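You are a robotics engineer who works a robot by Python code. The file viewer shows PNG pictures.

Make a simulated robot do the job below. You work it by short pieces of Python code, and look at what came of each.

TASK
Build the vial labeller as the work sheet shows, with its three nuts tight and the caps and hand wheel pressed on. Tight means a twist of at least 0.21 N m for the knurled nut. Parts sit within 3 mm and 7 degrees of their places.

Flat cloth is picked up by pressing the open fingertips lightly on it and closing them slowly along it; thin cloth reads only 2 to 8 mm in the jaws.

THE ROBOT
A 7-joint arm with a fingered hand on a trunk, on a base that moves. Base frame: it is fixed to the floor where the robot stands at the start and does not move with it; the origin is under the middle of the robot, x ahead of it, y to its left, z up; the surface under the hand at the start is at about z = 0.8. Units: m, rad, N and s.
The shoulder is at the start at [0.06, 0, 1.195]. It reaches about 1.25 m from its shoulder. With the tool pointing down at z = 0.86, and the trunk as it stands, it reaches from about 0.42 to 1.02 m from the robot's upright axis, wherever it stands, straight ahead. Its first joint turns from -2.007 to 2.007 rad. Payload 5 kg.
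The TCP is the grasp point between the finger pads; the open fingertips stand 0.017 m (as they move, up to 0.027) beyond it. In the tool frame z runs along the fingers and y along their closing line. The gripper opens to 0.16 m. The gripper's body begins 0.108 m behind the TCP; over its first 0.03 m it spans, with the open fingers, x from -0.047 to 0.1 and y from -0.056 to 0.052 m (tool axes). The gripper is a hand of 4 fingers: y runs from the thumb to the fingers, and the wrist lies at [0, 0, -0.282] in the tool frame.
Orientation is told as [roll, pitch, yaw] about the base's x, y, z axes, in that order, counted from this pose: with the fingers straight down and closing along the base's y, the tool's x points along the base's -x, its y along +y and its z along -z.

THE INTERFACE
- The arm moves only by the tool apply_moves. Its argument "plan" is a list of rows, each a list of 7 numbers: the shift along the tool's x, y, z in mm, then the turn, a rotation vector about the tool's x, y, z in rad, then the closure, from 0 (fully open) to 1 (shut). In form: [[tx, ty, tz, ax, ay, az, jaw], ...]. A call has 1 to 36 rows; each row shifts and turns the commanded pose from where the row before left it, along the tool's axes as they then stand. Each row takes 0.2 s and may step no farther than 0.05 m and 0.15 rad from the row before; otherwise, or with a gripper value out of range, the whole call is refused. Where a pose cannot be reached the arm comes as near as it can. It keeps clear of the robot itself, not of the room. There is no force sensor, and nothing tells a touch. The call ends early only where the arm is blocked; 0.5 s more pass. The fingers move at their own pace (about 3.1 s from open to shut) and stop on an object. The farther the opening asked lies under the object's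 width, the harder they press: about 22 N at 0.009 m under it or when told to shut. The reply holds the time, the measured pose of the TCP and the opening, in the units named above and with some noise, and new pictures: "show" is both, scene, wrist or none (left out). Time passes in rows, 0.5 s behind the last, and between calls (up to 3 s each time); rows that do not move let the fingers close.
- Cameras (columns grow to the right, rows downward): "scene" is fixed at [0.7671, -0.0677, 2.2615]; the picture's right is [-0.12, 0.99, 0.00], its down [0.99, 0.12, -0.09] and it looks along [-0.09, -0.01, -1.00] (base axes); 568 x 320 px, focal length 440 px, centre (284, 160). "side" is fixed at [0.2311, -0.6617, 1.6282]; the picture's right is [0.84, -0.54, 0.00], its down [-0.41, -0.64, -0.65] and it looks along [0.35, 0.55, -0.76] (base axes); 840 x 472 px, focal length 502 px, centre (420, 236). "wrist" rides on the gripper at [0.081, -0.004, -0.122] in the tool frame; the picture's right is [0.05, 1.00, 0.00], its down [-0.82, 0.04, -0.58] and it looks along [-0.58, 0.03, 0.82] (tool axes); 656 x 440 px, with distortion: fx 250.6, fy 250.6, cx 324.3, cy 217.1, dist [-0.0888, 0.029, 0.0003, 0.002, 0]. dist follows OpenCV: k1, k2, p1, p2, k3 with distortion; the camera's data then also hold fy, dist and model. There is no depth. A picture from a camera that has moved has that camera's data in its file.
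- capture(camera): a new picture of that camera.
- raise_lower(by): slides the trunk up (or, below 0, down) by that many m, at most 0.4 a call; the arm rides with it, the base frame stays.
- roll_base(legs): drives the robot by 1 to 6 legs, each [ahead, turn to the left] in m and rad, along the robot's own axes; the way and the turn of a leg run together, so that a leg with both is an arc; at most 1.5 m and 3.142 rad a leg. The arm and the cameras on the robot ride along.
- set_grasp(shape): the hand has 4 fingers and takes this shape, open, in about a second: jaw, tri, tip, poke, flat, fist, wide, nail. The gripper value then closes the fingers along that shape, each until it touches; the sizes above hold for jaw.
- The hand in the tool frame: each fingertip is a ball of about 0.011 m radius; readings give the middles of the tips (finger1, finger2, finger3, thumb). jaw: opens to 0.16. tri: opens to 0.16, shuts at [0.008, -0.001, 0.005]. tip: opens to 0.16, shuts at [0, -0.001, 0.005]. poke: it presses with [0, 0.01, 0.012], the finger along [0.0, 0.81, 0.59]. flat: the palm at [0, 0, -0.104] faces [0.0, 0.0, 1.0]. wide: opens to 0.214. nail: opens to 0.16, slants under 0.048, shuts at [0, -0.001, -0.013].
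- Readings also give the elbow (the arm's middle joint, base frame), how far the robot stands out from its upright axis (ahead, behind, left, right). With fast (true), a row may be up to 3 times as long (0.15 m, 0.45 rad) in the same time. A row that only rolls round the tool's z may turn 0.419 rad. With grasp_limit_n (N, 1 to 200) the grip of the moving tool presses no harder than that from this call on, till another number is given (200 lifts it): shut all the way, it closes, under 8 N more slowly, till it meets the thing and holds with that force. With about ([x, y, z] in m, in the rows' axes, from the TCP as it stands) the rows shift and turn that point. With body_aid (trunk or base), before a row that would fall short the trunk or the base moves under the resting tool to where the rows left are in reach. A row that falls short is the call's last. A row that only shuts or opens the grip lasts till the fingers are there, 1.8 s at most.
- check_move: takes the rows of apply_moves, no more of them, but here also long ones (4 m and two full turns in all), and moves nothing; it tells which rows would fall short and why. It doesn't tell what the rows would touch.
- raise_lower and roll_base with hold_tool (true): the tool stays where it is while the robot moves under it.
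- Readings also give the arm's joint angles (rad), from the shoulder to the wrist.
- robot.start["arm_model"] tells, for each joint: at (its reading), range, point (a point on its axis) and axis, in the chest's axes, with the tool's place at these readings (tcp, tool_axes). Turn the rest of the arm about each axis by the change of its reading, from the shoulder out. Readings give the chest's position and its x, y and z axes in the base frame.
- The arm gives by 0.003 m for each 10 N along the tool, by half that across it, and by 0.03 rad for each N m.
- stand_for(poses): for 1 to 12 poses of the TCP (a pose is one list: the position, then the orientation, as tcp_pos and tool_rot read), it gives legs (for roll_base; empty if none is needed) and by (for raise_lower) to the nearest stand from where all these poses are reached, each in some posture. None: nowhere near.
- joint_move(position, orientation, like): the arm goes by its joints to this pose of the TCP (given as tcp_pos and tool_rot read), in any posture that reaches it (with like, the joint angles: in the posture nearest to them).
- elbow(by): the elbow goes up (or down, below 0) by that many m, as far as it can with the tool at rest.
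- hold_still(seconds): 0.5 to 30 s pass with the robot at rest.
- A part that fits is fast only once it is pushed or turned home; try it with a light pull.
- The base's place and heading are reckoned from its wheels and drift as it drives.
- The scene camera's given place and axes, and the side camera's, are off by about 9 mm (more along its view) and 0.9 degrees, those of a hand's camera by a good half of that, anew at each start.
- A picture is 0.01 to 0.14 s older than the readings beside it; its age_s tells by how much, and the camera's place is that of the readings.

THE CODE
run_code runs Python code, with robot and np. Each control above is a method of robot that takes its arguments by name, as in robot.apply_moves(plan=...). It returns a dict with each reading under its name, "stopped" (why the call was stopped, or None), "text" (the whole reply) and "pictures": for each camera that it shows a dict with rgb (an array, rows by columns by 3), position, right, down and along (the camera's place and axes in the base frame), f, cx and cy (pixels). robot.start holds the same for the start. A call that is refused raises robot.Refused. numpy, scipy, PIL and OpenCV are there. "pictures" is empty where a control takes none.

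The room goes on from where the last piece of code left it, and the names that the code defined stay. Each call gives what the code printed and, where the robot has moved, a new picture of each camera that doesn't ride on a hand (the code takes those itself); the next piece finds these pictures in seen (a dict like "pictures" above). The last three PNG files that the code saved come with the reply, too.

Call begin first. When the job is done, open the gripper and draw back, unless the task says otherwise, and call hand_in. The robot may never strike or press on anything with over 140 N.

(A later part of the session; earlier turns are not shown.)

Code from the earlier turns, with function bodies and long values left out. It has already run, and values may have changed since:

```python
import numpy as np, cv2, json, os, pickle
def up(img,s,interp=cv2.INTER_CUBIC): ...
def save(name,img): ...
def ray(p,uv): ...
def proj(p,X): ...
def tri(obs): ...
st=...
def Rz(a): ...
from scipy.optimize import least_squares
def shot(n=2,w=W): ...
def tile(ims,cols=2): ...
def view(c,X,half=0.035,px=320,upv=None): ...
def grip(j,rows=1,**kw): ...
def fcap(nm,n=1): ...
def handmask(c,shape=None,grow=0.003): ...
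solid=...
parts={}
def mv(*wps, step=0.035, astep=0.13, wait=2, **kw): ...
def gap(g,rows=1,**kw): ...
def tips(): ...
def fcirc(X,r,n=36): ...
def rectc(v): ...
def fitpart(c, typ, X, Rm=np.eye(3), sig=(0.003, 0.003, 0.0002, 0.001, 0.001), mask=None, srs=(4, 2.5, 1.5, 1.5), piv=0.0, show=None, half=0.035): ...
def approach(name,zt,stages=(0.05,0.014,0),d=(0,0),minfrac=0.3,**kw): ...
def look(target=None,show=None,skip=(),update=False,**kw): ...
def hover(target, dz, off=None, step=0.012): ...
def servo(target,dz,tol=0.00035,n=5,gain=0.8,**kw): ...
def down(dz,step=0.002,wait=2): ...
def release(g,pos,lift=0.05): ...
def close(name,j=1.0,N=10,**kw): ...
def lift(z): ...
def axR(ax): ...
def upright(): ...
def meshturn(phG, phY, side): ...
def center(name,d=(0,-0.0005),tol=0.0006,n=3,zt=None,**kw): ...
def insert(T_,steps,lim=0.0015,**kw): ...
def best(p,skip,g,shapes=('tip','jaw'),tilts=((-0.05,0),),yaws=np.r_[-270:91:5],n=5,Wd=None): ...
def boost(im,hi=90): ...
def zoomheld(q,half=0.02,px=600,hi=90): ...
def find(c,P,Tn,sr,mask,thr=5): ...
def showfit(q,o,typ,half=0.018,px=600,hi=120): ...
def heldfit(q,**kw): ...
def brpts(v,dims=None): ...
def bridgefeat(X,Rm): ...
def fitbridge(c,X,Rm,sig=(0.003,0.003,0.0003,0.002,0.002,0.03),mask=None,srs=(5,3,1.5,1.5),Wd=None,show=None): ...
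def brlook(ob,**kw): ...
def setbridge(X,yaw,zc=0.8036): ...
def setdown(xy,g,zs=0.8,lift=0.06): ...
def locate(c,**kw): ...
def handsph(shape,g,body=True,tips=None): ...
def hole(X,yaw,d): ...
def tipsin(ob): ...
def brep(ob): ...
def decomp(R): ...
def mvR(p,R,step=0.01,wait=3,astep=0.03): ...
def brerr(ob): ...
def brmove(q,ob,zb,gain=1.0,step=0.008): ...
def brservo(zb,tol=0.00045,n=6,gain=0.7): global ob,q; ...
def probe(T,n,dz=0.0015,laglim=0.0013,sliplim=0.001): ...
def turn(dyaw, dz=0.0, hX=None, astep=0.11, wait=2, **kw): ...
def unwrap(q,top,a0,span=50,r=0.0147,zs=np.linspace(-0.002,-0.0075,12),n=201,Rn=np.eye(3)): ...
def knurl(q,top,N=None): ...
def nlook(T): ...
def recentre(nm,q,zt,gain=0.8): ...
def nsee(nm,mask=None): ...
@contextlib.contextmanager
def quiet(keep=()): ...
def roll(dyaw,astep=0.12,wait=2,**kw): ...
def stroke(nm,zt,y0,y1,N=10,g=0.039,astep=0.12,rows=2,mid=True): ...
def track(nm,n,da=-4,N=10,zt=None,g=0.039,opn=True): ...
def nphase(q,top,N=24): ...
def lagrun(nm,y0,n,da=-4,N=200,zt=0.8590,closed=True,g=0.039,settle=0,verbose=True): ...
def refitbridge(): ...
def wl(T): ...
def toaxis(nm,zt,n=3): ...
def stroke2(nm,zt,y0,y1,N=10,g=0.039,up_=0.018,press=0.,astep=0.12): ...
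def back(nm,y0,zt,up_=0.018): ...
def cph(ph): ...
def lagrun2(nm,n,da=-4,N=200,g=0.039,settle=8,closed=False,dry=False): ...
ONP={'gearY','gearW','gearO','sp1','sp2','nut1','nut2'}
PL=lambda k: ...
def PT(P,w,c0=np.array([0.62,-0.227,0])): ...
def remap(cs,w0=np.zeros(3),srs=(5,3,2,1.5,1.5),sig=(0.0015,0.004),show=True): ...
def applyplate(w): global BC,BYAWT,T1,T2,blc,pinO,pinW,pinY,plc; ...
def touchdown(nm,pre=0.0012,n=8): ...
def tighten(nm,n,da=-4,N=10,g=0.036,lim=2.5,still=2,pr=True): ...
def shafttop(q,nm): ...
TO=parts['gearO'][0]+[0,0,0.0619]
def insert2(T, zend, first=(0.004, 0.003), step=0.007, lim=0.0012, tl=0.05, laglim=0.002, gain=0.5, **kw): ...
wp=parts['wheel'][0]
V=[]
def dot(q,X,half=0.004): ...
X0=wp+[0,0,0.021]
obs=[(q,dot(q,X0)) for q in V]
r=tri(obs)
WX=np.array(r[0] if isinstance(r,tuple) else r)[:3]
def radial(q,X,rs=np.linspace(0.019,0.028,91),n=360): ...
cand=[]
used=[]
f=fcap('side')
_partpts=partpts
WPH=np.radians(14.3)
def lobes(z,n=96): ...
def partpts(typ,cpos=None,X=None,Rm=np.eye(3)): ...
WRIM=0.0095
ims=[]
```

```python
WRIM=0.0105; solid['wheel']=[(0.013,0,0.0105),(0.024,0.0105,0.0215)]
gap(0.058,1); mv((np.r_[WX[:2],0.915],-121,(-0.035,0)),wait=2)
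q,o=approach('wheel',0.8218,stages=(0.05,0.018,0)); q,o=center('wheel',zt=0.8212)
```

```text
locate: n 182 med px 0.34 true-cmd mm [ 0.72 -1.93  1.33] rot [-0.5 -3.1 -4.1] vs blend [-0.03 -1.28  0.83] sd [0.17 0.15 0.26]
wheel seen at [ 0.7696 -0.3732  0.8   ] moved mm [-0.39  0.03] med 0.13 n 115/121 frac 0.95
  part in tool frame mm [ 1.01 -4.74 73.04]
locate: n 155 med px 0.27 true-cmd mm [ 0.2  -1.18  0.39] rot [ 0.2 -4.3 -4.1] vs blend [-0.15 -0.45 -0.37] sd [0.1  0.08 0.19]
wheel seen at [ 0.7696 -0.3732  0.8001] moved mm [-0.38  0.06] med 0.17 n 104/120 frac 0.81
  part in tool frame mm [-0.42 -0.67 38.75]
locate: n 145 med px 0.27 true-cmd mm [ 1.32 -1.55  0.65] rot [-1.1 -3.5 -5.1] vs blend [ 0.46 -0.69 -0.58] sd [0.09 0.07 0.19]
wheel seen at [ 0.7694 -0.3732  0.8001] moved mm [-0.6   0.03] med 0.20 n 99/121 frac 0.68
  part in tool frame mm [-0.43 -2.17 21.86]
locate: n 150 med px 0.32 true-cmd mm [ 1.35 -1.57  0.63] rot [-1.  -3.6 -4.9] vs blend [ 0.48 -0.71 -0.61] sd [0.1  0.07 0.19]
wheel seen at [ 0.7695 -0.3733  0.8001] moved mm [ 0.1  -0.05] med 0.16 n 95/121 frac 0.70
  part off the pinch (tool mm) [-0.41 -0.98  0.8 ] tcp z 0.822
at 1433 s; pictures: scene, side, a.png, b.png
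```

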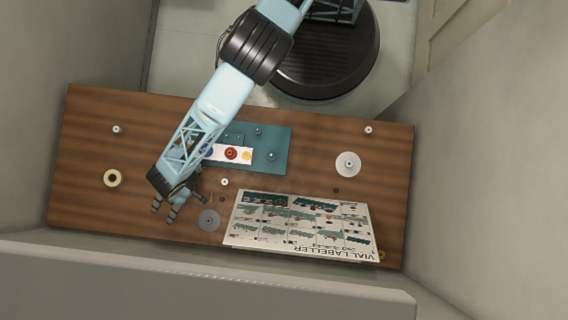

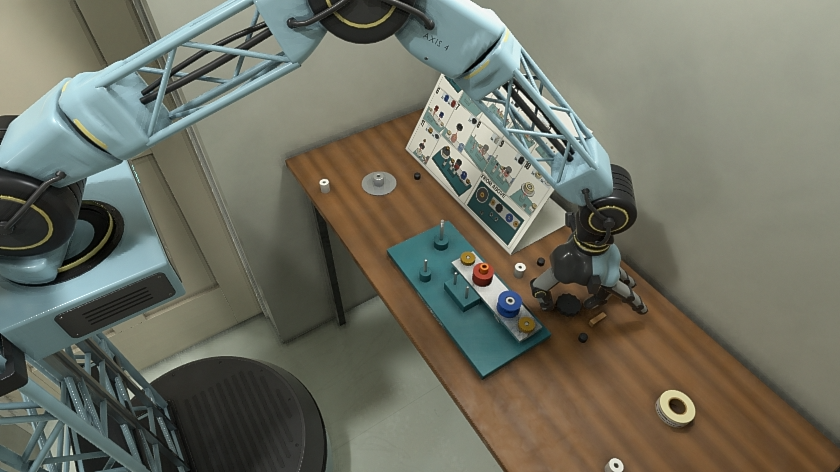

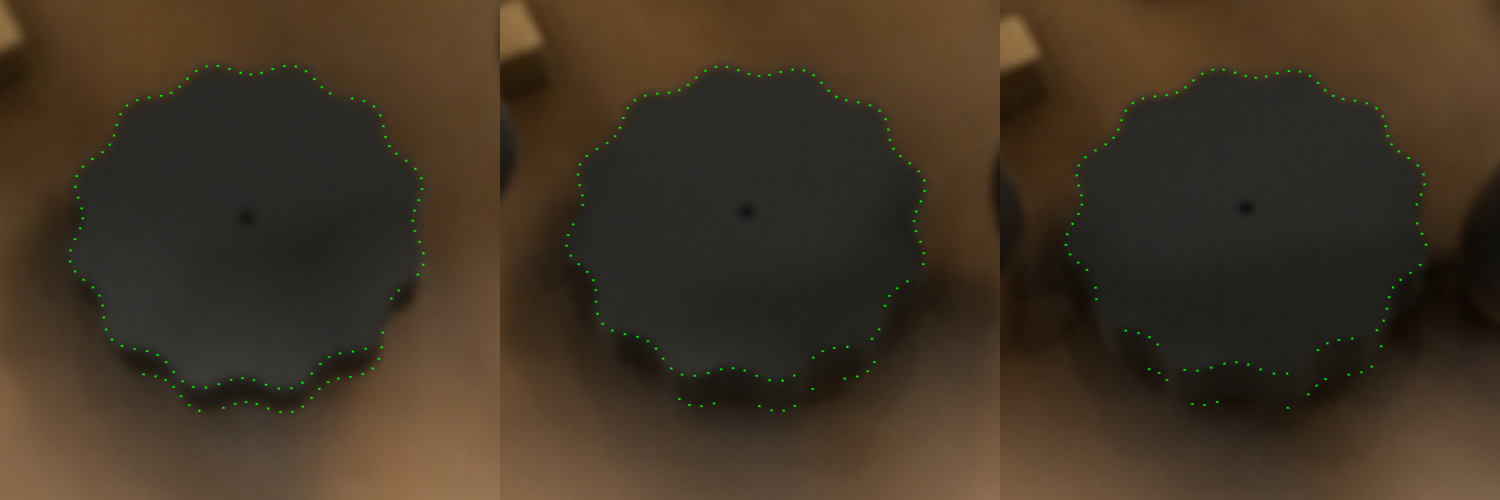

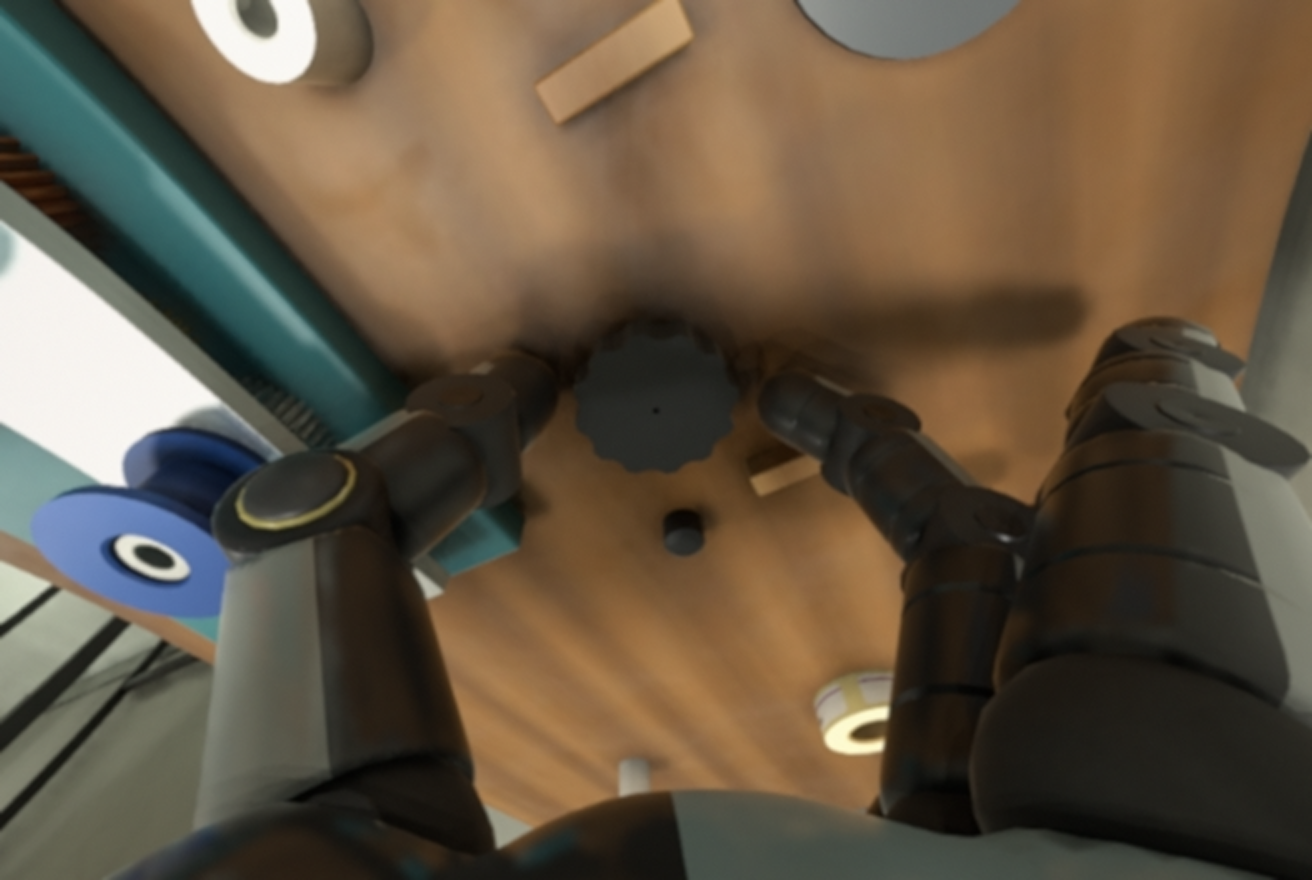

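```python
q,o=close('wheel',1.0,12)
q,o=lift(0.93); st.hX=o['tX']; st.hR=o['tR']; print(upright(),o['tX'])
mv((np.r_[TO[:2]-0.024*np.array([0.72,0.69]),0.935],-136,upright()),wait=3)
for i in range(2): q,o=look(TO,update=True)
o2=shafttop(q,'gearO'); print(upright())
f=fcap('side'); v=view(f,o['X']+[0,0,0.005],0.05,500,upv=np.array([0,0,1.]))
save('a.png',tile([o['img'],o2['img'],boost(v['rgb'],170)],3))
```

```text
gap 0.0391 [[30.8, 106.6, -1.0], [0.4, 29.4, 5.5], [-29.9, 112.0, -4.1], [0.0, -33.5, 4.2]]
locate: n 157 med px 0.32 true-cmd mm [ 1.35 -1.52  0.54] rot [-0.6 -3.8 -4.4] vs blend [ 0.42 -0.66 -0.63] sd [0.09 0.07 0.19]
wheel seen at [ 0.7698 -0.3737  0.8   ] moved mm [ 0.45 -0.47] med 0.16 n 71/121 frac 0.54
  part in tool [-0.65 -1.55 21.88]
gap 0.0391 [[29.7, 102.7, 1.8], [0.4, 29.4, 5.5], [-30.7, 94.4, 4.9], [0.0, -33.5, 4.2]]
locate: n 240 med px 0.24 true-cmd mm [ 0.67 -1.28  2.4 ] rot [ 0.1 -3.1 -4. ] vs blend [ 0.64 -0.63  0.47] sd [0.27 0.27 0.29]
held: bottom in tool mm [-0.67 -1.45 22.09] axis(world) [ 0.006 -0.008] sd [0.11 0.16 0.29 9.15 9.96] med 0.12 frac 0.59
[-0.0466 -0.0017] [-0.0007 -0.0015  0.0221]
locate: n 451 med px 0.27 true-cmd mm [ 0.24 -1.87  1.13] rot [ 0.  -2.  -4.6] vs blend [-0.22 -0.3   0.74] sd [0.13 0.13 0.15]
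held: bottom in tool mm [-0.71 -1.49 22.22] axis(world) [-0.003  0.005] sd [0.13 0.15 0.28 7.29 8.47] med 0.15 frac 0.69
  >> bottom - target mm [-17.86 -18.62  33.97]
locate: n 450 med px 0.26 true-cmd mm [ 0.22 -1.88  1.13] rot [ 0.1 -2.1 -4.5] vs blend [-0.23 -0.32  0.74] sd [0.13 0.13 0.15]
held: bottom in tool mm [-0.73 -1.45 22.25] axis(world) [-0.005  0.005] sd [0.13 0.14 0.28 7.27 8.46] med 0.15 frac 0.69
  >> bottom - target mm [-17.85 -18.68  33.93]
gearO top at [ 0.6554 -0.2456  0.818 ] [-0.01 -0.11 -0.01] n 72 / 72 med 0.14
[-0.0406 -0.0001]
at 1439 s; pictures: scene, side, a.png
```

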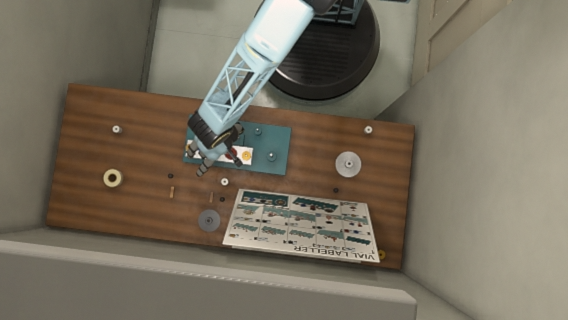

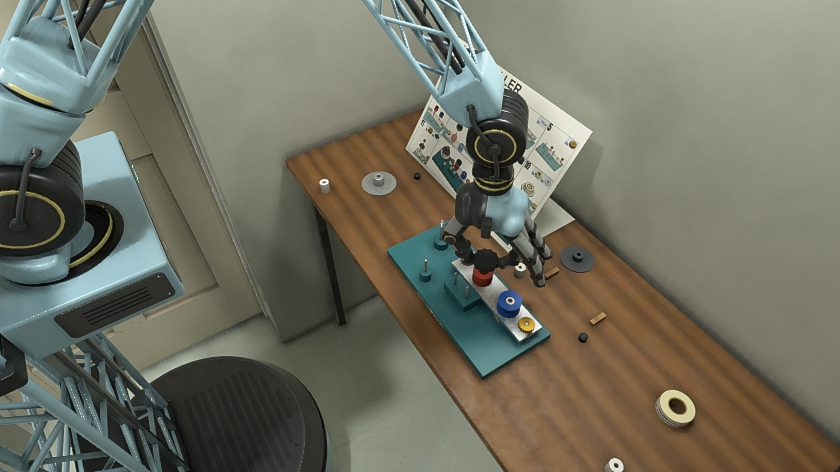

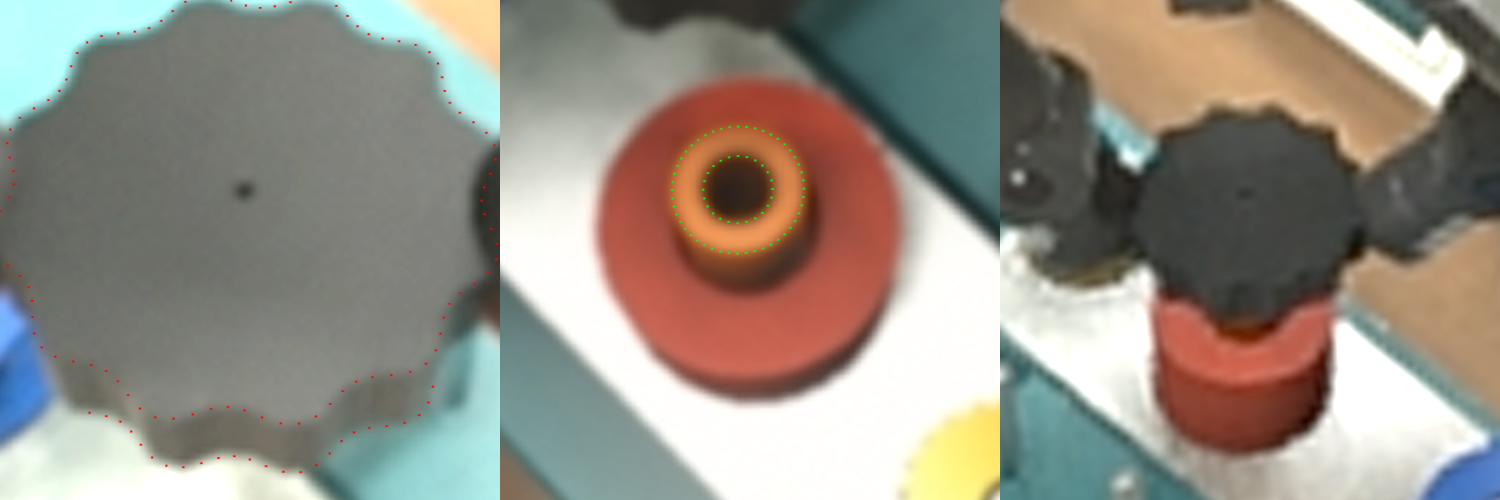

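```python
parts['gearO']=(np.r_[o2['X'][:2],0.818],'gearO'); TO=parts['gearO'][0]+[0,0,0.0619]
off=q['P']-st.p; mv((st.p,None,upright()),wait=0); hover(TO,0.010,off)
with quiet(('>>',)): q,o=servo(TO,0.002,n=7,tol=0.0003,gain=0.7)
if np.linalg.norm(o['err'][:2])<0.00045: ok,q,o=insert2(TO,0.8640,first=(0.003,0.002,0.002),step=0.002,laglim=0.0014,lim=0.001)
```

```text
>> bottom - target mm [0.69 1.15 9.71]
  >> bottom - target mm [1.01 0.62 4.84]
  >> bottom - target mm [0.07 0.64 2.71]
  >> bottom - target mm [ 0.29 -0.38  2.52]
  >> bottom - target mm [0.29 0.53 2.28]
  >> bottom - target mm [-0.35 -0.52  1.71]
  >> bottom - target mm [-0.36 -0.08  1.76]
  bottom-target [-0.09  0.04 -1.29] z 0.8786 axis [-0.009 -0.009] slip [ 0.03  0.05 -0.02] lag -0.06 frac 0.67 gap 0.0389
  bottom-target [ 0.04  0.06 -3.11] z 0.8768 axis [-0.012 -0.007] slip [ 0.02 -0.01 -0.03] lag 0.11 frac 0.67 gap 0.0389
  bottom-target [ 0.25  0.07 -5.26] z 0.8746 axis [-0.011 -0.005] slip [-0.02  0.06  0.06] lag 0.05 frac 0.65 gap 0.0389
  bottom-target [ 0.27  0.21 -6.97] z 0.8729 axis [-0.008 -0.009] slip [0.02 0.08 0.02] lag 0.30 frac 0.63 gap 0.0389
  bottom-target [-0.68  0.17 -9.38] z 0.8705 axis [-0.005 -0.009] slip [0.01 0.09 0.06] lag -0.07 frac 0.66 gap 0.0389
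  bottom-target [ -0.66  -0.04 -10.28] z 0.8696 axis [-0.002 -0.008] slip [-0.09  0.09 -0.06] lag 0.91 frac 0.66 gap 0.0389
  bottom-target [ -0.66  -0.14 -10.41] z 0.8695 axis [ 0.012 -0.008] slip [-0.21  0.33 -0.19] lag 2.65 frac 0.61 gap 0.0387
STOP: slip, tilt or lag
at 1452 s; pictures: scene, side, a.png
```

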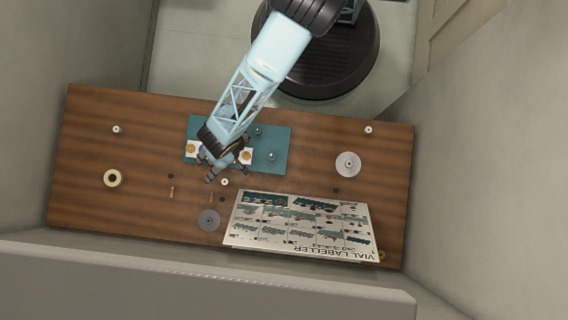

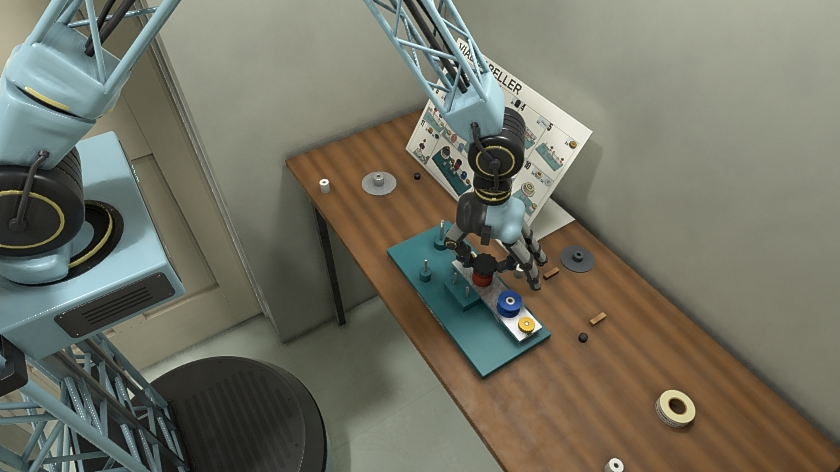

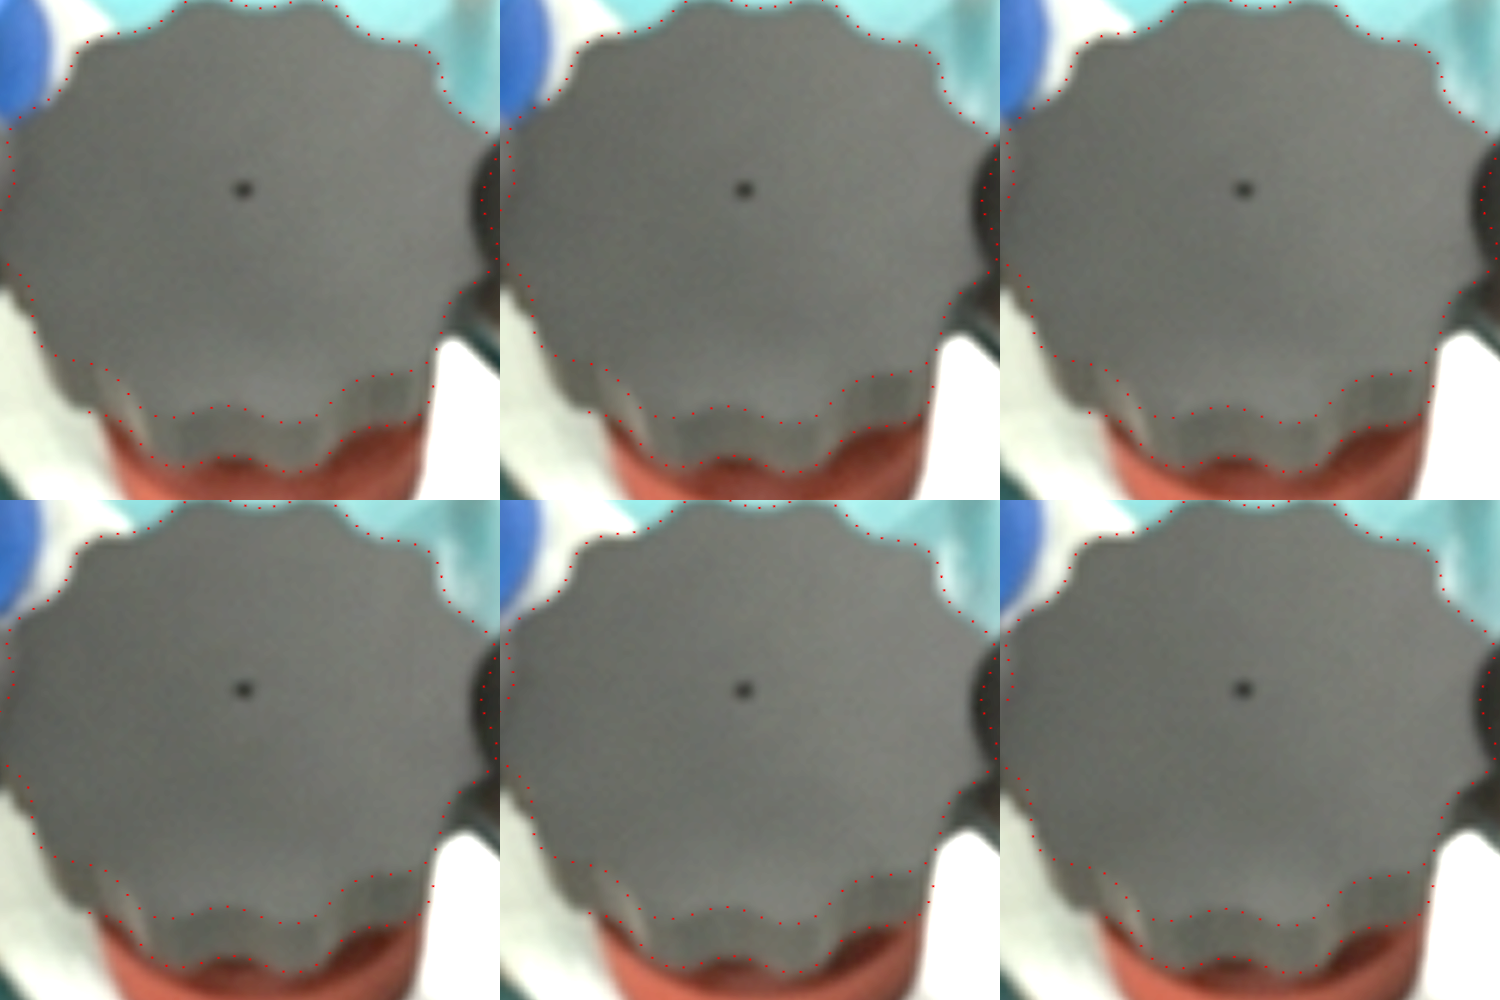

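```python
Rw=o['R'].copy(); WY=np.arctan2(Rw[1,0],Rw[0,0])
mv(st.p+[0,0,0.002],wait=1)
release(0.058,np.r_[TO[:2],0.8696],lift=0.03); ONP.add('wheel')
def wsee(pr=True):
    c=shot()
    with quiet(): q=locate(c,skip=('wheel','gearO','red'))
    o=fitpart(q,'wheel',parts['wheel'][0],Rz(WY),sig=(0.0004,0.0004,0.003,0.03,0.03),piv=0.0215,srs=(5,2.5,1.5,1.5)); top=o['X']+o['R']@[0,0,0.0215]
    if o['frac']>0.3: parts['wheel']=(np.r_[TO[:2],top[2]-0.0215],'wheel')
    if pr: print('wheel top %.4f'%top[2],np.round((top-TO)[:2]*1e3,2),'axis',np.round(o['R'][:2,2],3),'frac %.2f'%o['frac'],'| tcp z %.4f lag %.2f'%(q['P'][2],(q['P']-st.p)[2]*1e3),'lat',np.round((q['P']-st.p)[:2]*1e3,1),tips()[1],tips()[3])
    return q,o
q,o=wsee(); ims=[o['img']]
mv((st.p,None,(-0.03,0)),wait=0); grip(1.0,3,grasp_limit_n=200); q,o=wsee(); ims.append(o['img'])
e=np.r_[TO[:2],0]-(q['P']+q['R']@[0,-0.001,0.017]); e[2]=0.8911+0.0205-q['P'][2]; mv((st.p+e,None,None,0.005),wait=3); q,o=wsee(); ims.append(o['img']); L0=(q['P']-st.p)[2]
save('a.png',tile(ims,3))
```

```text
wheel top 0.8918 [-0.27 -0.03] axis [ 0.005 -0.018] frac 0.77 | tcp z 0.9216 lag 1.79 lat [ 0.4 -1. ] [-0.3, 40.6, 8.1] [-0.7, -41.7, 4.0]
wheel top 0.8857 [0.27 0.59] axis [0.037 0.052] frac 0.29 | tcp z 0.9213 lag 1.46 lat [ 0.5 -0.9] [0.0, 5.8, 6.3] [0.2, -10.2, 3.3]
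wheel top 0.8914 [-0.22 -0.05] axis [ 0.004 -0.017] frac 0.27 | tcp z 0.9117 lag 1.53 lat [ 1.2 -0.1] [0.0, 5.8, 6.3] [0.2, -10.2, 3.3]
at 1460 s; pictures: scene, side, a.png
```

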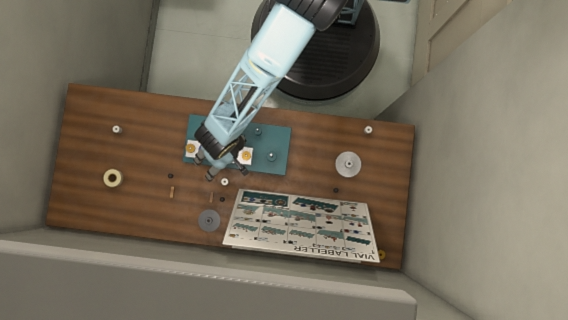

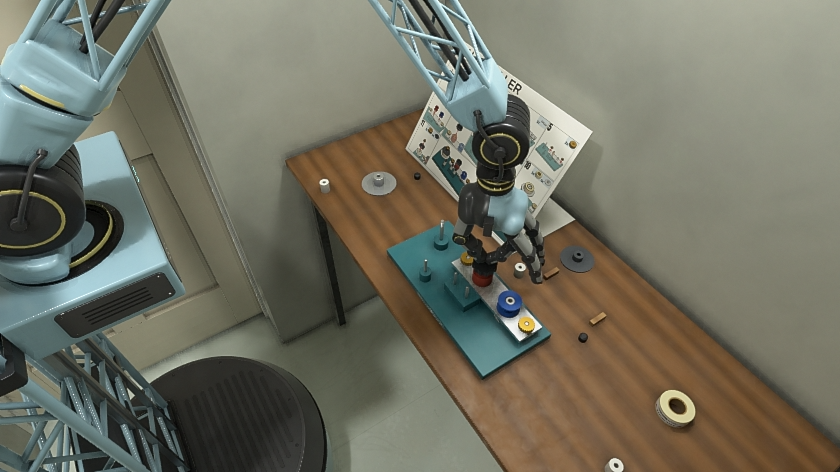

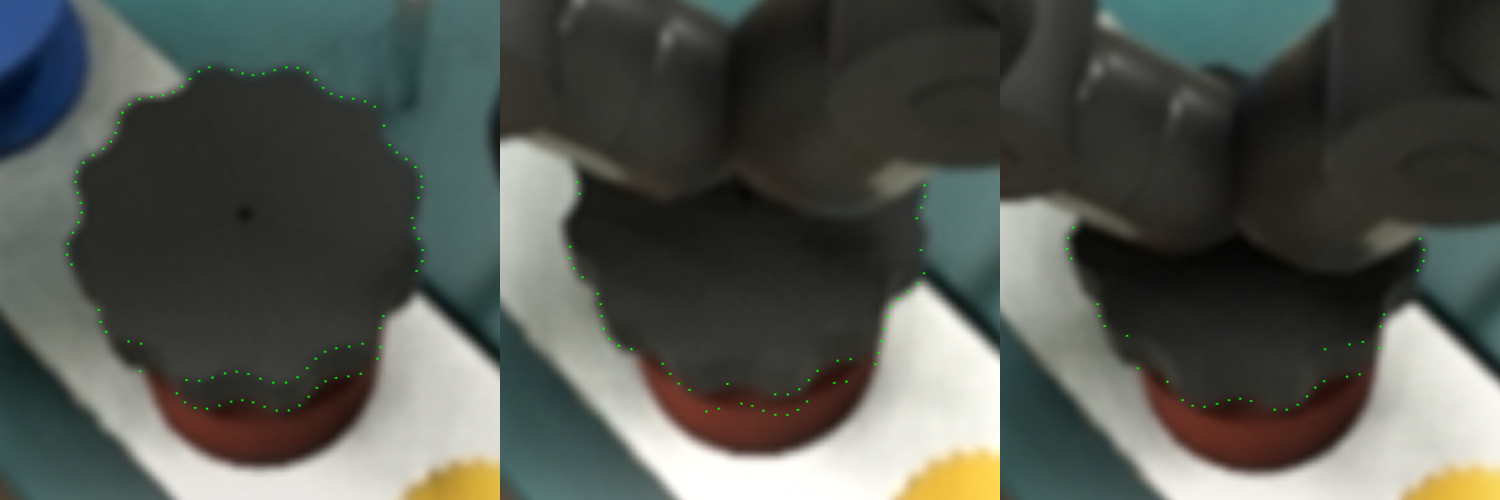

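```python
def press(n,dz=0.002,maxlag=0.009,L0=None,skip=(),extra=None):
    out=[]
    for i in range(n):
        down(dz,0.002,wait=2); c=shot()
        with quiet(): q=locate(c,skip=skip)
        lag=(q['P']-st.p)[2]-L0; tp=np.array(st.r['fingertips'])
        print('tcp z %.4f lag %.2f (~%.0f N) lat %s tips z %s y %s'%(q['P'][2],lag*1e3,lag/0.0003,np.round((q['P']-st.p)[:2]*1e3,1),np.round(tp[[1,3],2]*1e3,1),np.round(tp[[1,3],1]*1e3,1)),extra(q) if extra else ''); out.append(q)
        if lag>maxlag: break
    return out
qs=press(10,L0=L0,skip=('wheel','gearO','red'))
save('a.png',tile([boost(view(q,np.r_[TO[:2],0.88],0.035,400,upv=np.array([0,0,1.]))['rgb'],170) for q in qs],4))
```

```text
tcp z 0.9107 lag 0.98 (~3 N) lat [ 1.1 -0.1] tips z [6.3 3.3] y [  5.8 -10.2] 
tcp z 0.9104 lag 2.73 (~9 N) lat [ 0.8 -0. ] tips z [6.3 3.3] y [  5.8 -10.2] 
tcp z 0.9102 lag 4.52 (~15 N) lat [ 1. -0.] tips z [6.3 3.3] y [  5.8 -10.2] 
tcp z 0.9098 lag 6.14 (~20 N) lat [0.7 0.3] tips z [6.3 3.3] y [  5.8 -10.2] 
tcp z 0.9098 lag 8.11 (~27 N) lat [0.8 0.2] tips z [6.3 3.3] y [  5.8 -10.2] 
tcp z 0.9096 lag 9.96 (~33 N) lat [0.8 0.1] tips z [6.3 3.3] y [  5.8 -10.2]
at 1464 s; pictures: scene, side, a.png
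```

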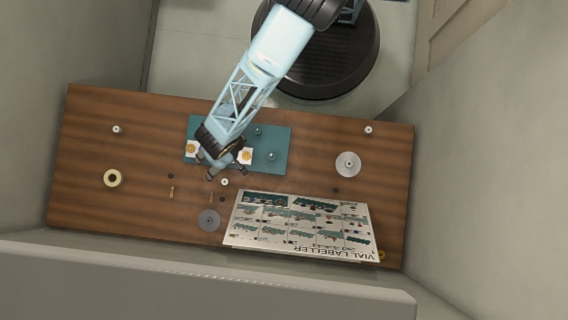

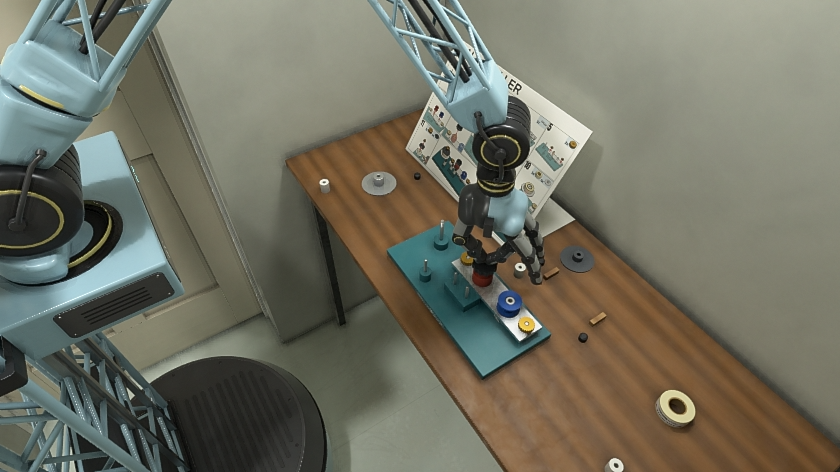

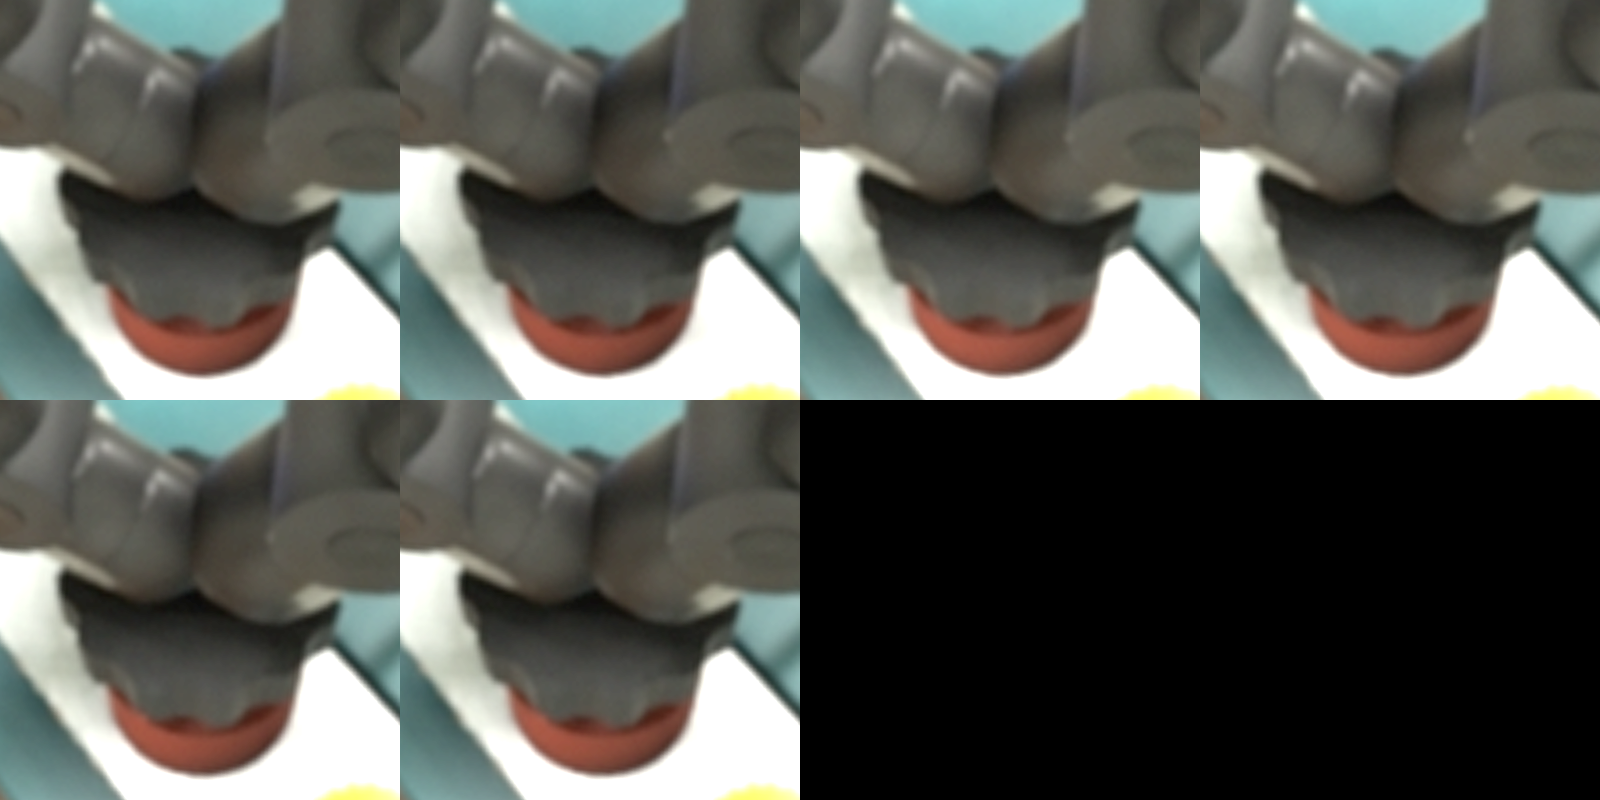

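```python
qs=press(8,dz=0.002,maxlag=0.0175,L0=L0,skip=('wheel','gearO','red'))
save('a.png',tile([boost(view(q,np.r_[TO[:2],0.88],0.035,400,upv=np.array([0,0,1.]))['rgb'],170) for q in qs],4))
```

```text
tcp z 0.9094 lag 11.77 (~39 N) lat [0.9 0.1] tips z [6.3 3.3] y [  5.8 -10.2] 
tcp z 0.9093 lag 13.61 (~45 N) lat [0.8 0.1] tips z [6.3 2.5] y [  5.8 -10.2] 
tcp z 0.9091 lag 15.46 (~52 N) lat [0.9 0. ] tips z [6.3 2.5] y [  5.8 -10.2] 
tcp z 0.9089 lag 17.18 (~57 N) lat [0.9 0. ] tips z [5.1 2.5] y [  5.6 -10.2] 
tcp z 0.9073 lag 17.58 (~59 N) lat [0.8 0. ] tips z [5.1 2.5] y [  5.6 -10.2]
at 1468 s; pictures: scene, side, a.png
```

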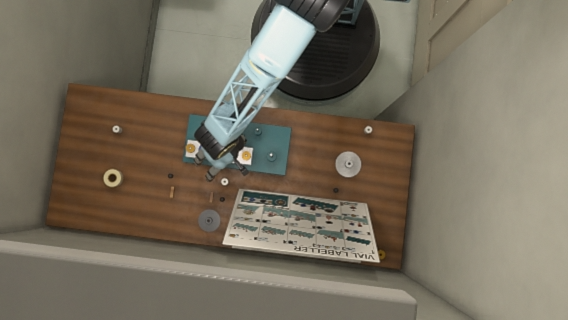

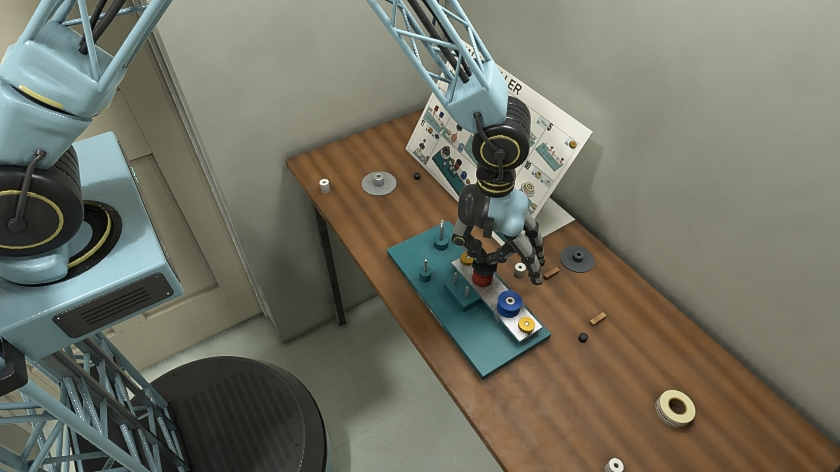

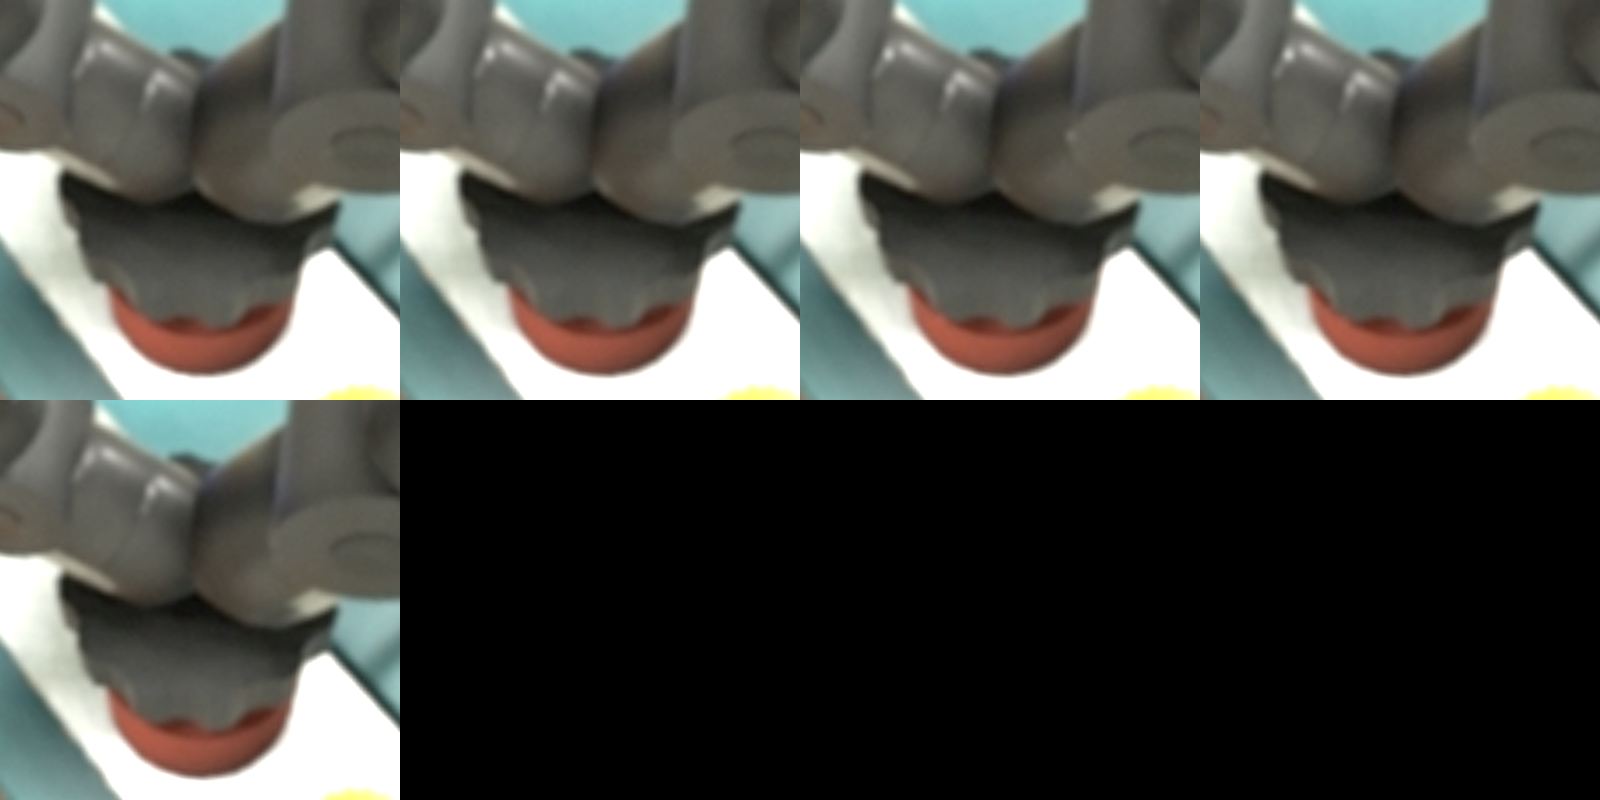

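```python
qs=press(8,dz=0.0015,maxlag=0.0212,L0=L0,skip=('wheel','gearO','red'))
save('a.png',tile([boost(view(q,np.r_[TO[:2],0.88],0.035,400,upv=np.array([0,0,1.]))['rgb'],170) for q in qs],4))
```

```text
tcp z 0.9063 lag 18.15 (~61 N) lat [0.6 0.1] tips z [5.1 2.5] y [  5.6 -10.2] 
tcp z 0.9031 lag 16.44 (~55 N) lat [0.6 0. ] tips z [5.1 2.5] y [  5.6 -10.2] 
tcp z 0.9038 lag 18.63 (~62 N) lat [ 0.6 -0.3] tips z [5.1 2.5] y [  5.6 -10.2] 
tcp z 0.9021 lag 18.38 (~61 N) lat [ 0.5 -0.3] tips z [5.1 2.5] y [  5.6 -10.2] 
tcp z 0.9015 lag 19.36 (~65 N) lat [ 0.5 -0.2] tips z [5.1 2.5] y [  5.6 -10.2] 
tcp z 0.8998 lag 19.13 (~64 N) lat [ 0.2 -0.3] tips z [5.1 0. ] y [  5.6 -10. ] 
tcp z 0.8999 lag 20.75 (~69 N) lat [ 0.3 -0.3] tips z [4.3 0. ] y [  7.2 -10. ] 
STOPPED: stopped in row 2: the arm was blocked; the commanded pose is now the measured one
time_s: 1473.6
tcp_pos: [0.6594, -0.2464, 0.9081]
tool_rot: [0.021, 0.005, -2.375]
finger_gap: 0.0042
shape: tip
fingertips: [[0.0301, 0.1132, -0.0052], [0.0001, 0.0062, 0.0041], [-0.0302, 0.1151, -0.0073], [0.0, -0.0104, 0.0008]]
joint angles: [0.106, 0.728, -0.37, 1.864, 0.431, 0.606, 0.061]
elbow: [0.418, -0.0522, 1.5439]
joints allow a turn about the tool's z of: [3.491, -4.363]
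trunk travel left (down, up): [-0.55, 0.44]
robot x, y, heading: [-0.0005, 0.0012, -0.003]
stands out: [0.777, 0.31, 0.35, 0.368]
chest position: [-0.0005, 0.0006, 1.1937]
chest axes: [[1.0, 0.001, 0.0004], [-0.001, 1.0, -0.0005], [-0.0004, 0.0005, 1.0]]
stopped in row 2: the arm was blocked; the commanded pose is now the measured one
Traceback (most recent call last):
  File "code178", line 1, in <module>
    qs=press(8,dz=0.0015,maxlag=0.0212,L0=L0,skip=('wheel','gearO','red'))
  File "code176", line 4, in press
    down(dz,0.002,wait=2); c=shot()
    ~~~~^^^^^^^^^^^^^^^^^
  File "code37", line 2, in down
    def down(dz,step=0.002,wait=2): return mv((st.p-[0,0,dz],None,None,step),wait=wait)
                                           ~~^^^^^^^^^^^^^^^^^^^^^^^^^^^^^^^^^^^^^^^^^^
  File "code24", line 20, in mv
    return send(rows+[[0,0,0,0,0,0,float(st.jaw)]]*wait,**kw)
RuntimeError: stopped
at 1474 s; pictures: scene, side
```

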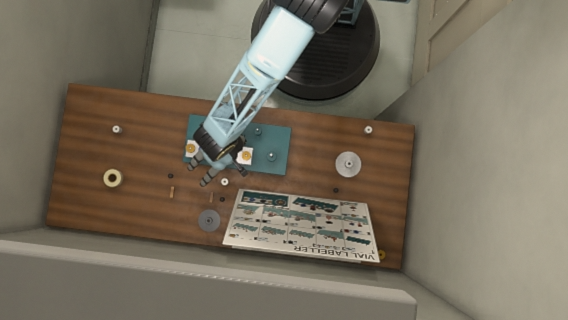

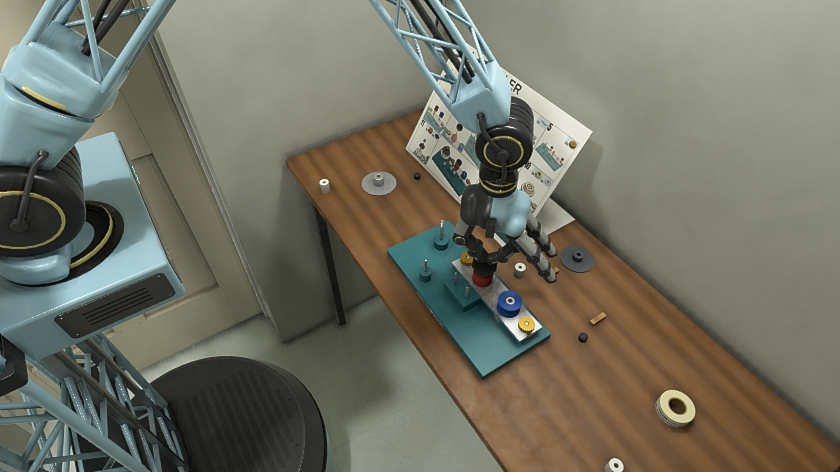

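```python
mv((st.p+[0,0,0.015],None,(0,0),0.006),wait=2); gap(0.06,2)
c=shot(); q=locate(c,skip=('wheel','gearO','red')); print(q['P']-st.p)
st.p=st.p+(q['P']-st.p)-np.array([0.0005,-0.001,0.0008])
for z0 in(0.8696,0.866,0.863):
    o=fitpart(q,'wheel',np.r_[TO[:2],z0],Rz(WY),sig=(0.0004,0.0004,0.003,0.03,0.03),piv=0.0215); print(z0,o['X']+o['R']@[0,0,0.0215],o['R'][:2,2],o['frac'])
V=[q]; mv((np.r_[TO[:2]+[-0.03,-0.05],0.93],-180),wait=3); V.append(locate(shot(),skip=('wheel','gearO','red')))
mv((np.r_[TO[:2]+[0.03,0.03],0.93],-100),wait=3); V.append(locate(shot(),skip=('wheel','gearO','red')))
r=tri([(q,dot(q,np.r_[TO[:2],0.887],0.005)) for q in V]); print(r)
f=fcap('side'); save('a.png',tile([boost(view(q,np.r_[TO[:2],0.868],0.04,450,upv=np.array([0,0,1.]))['rgb'],190) for q in V+[f]],4))
```

```text
locate: n 461 med px 0.32 true-cmd mm [-0.14  0.19 -2.9 ] rot [-0.3 -3.5 -4.5] vs blend [-0.15 -0.13 -0.99] sd [0.11 0.13 0.1 ]
[-0.0001  0.0002 -0.0029]
0.8696 [ 0.6553 -0.2457  0.8917] [-0.     -0.0042] 0.7868852459016393
0.866 [ 0.6554 -0.2457  0.8915] [ 0.0112 -0.001 ] 0.680327868852459
0.863 [ 0.6557 -0.2454  0.8846] [0.0582 0.0871] 0.3524590163934426
locate: n 397 med px 0.42 true-cmd mm [-0.15 -0.84  1.13] rot [-0.1  1.6 -5.7] vs blend [ 0.08 -0.25  0.64] sd [0.16 0.17 0.16]
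locate: n 446 med px 0.32 true-cmd mm [ 0.35 -0.78  0.33] rot [-2.7 -1.5 -4. ] vs blend [-0.26 -0.16  0.53] sd [0.13 0.16 0.18]
(array([ 0.6553, -0.2458,  0.8918]), [array([-0. , -0.2]), array([0. , 0.1]), array([0. , 0.1])])
at 1481 s; pictures: scene, side, a.png
```

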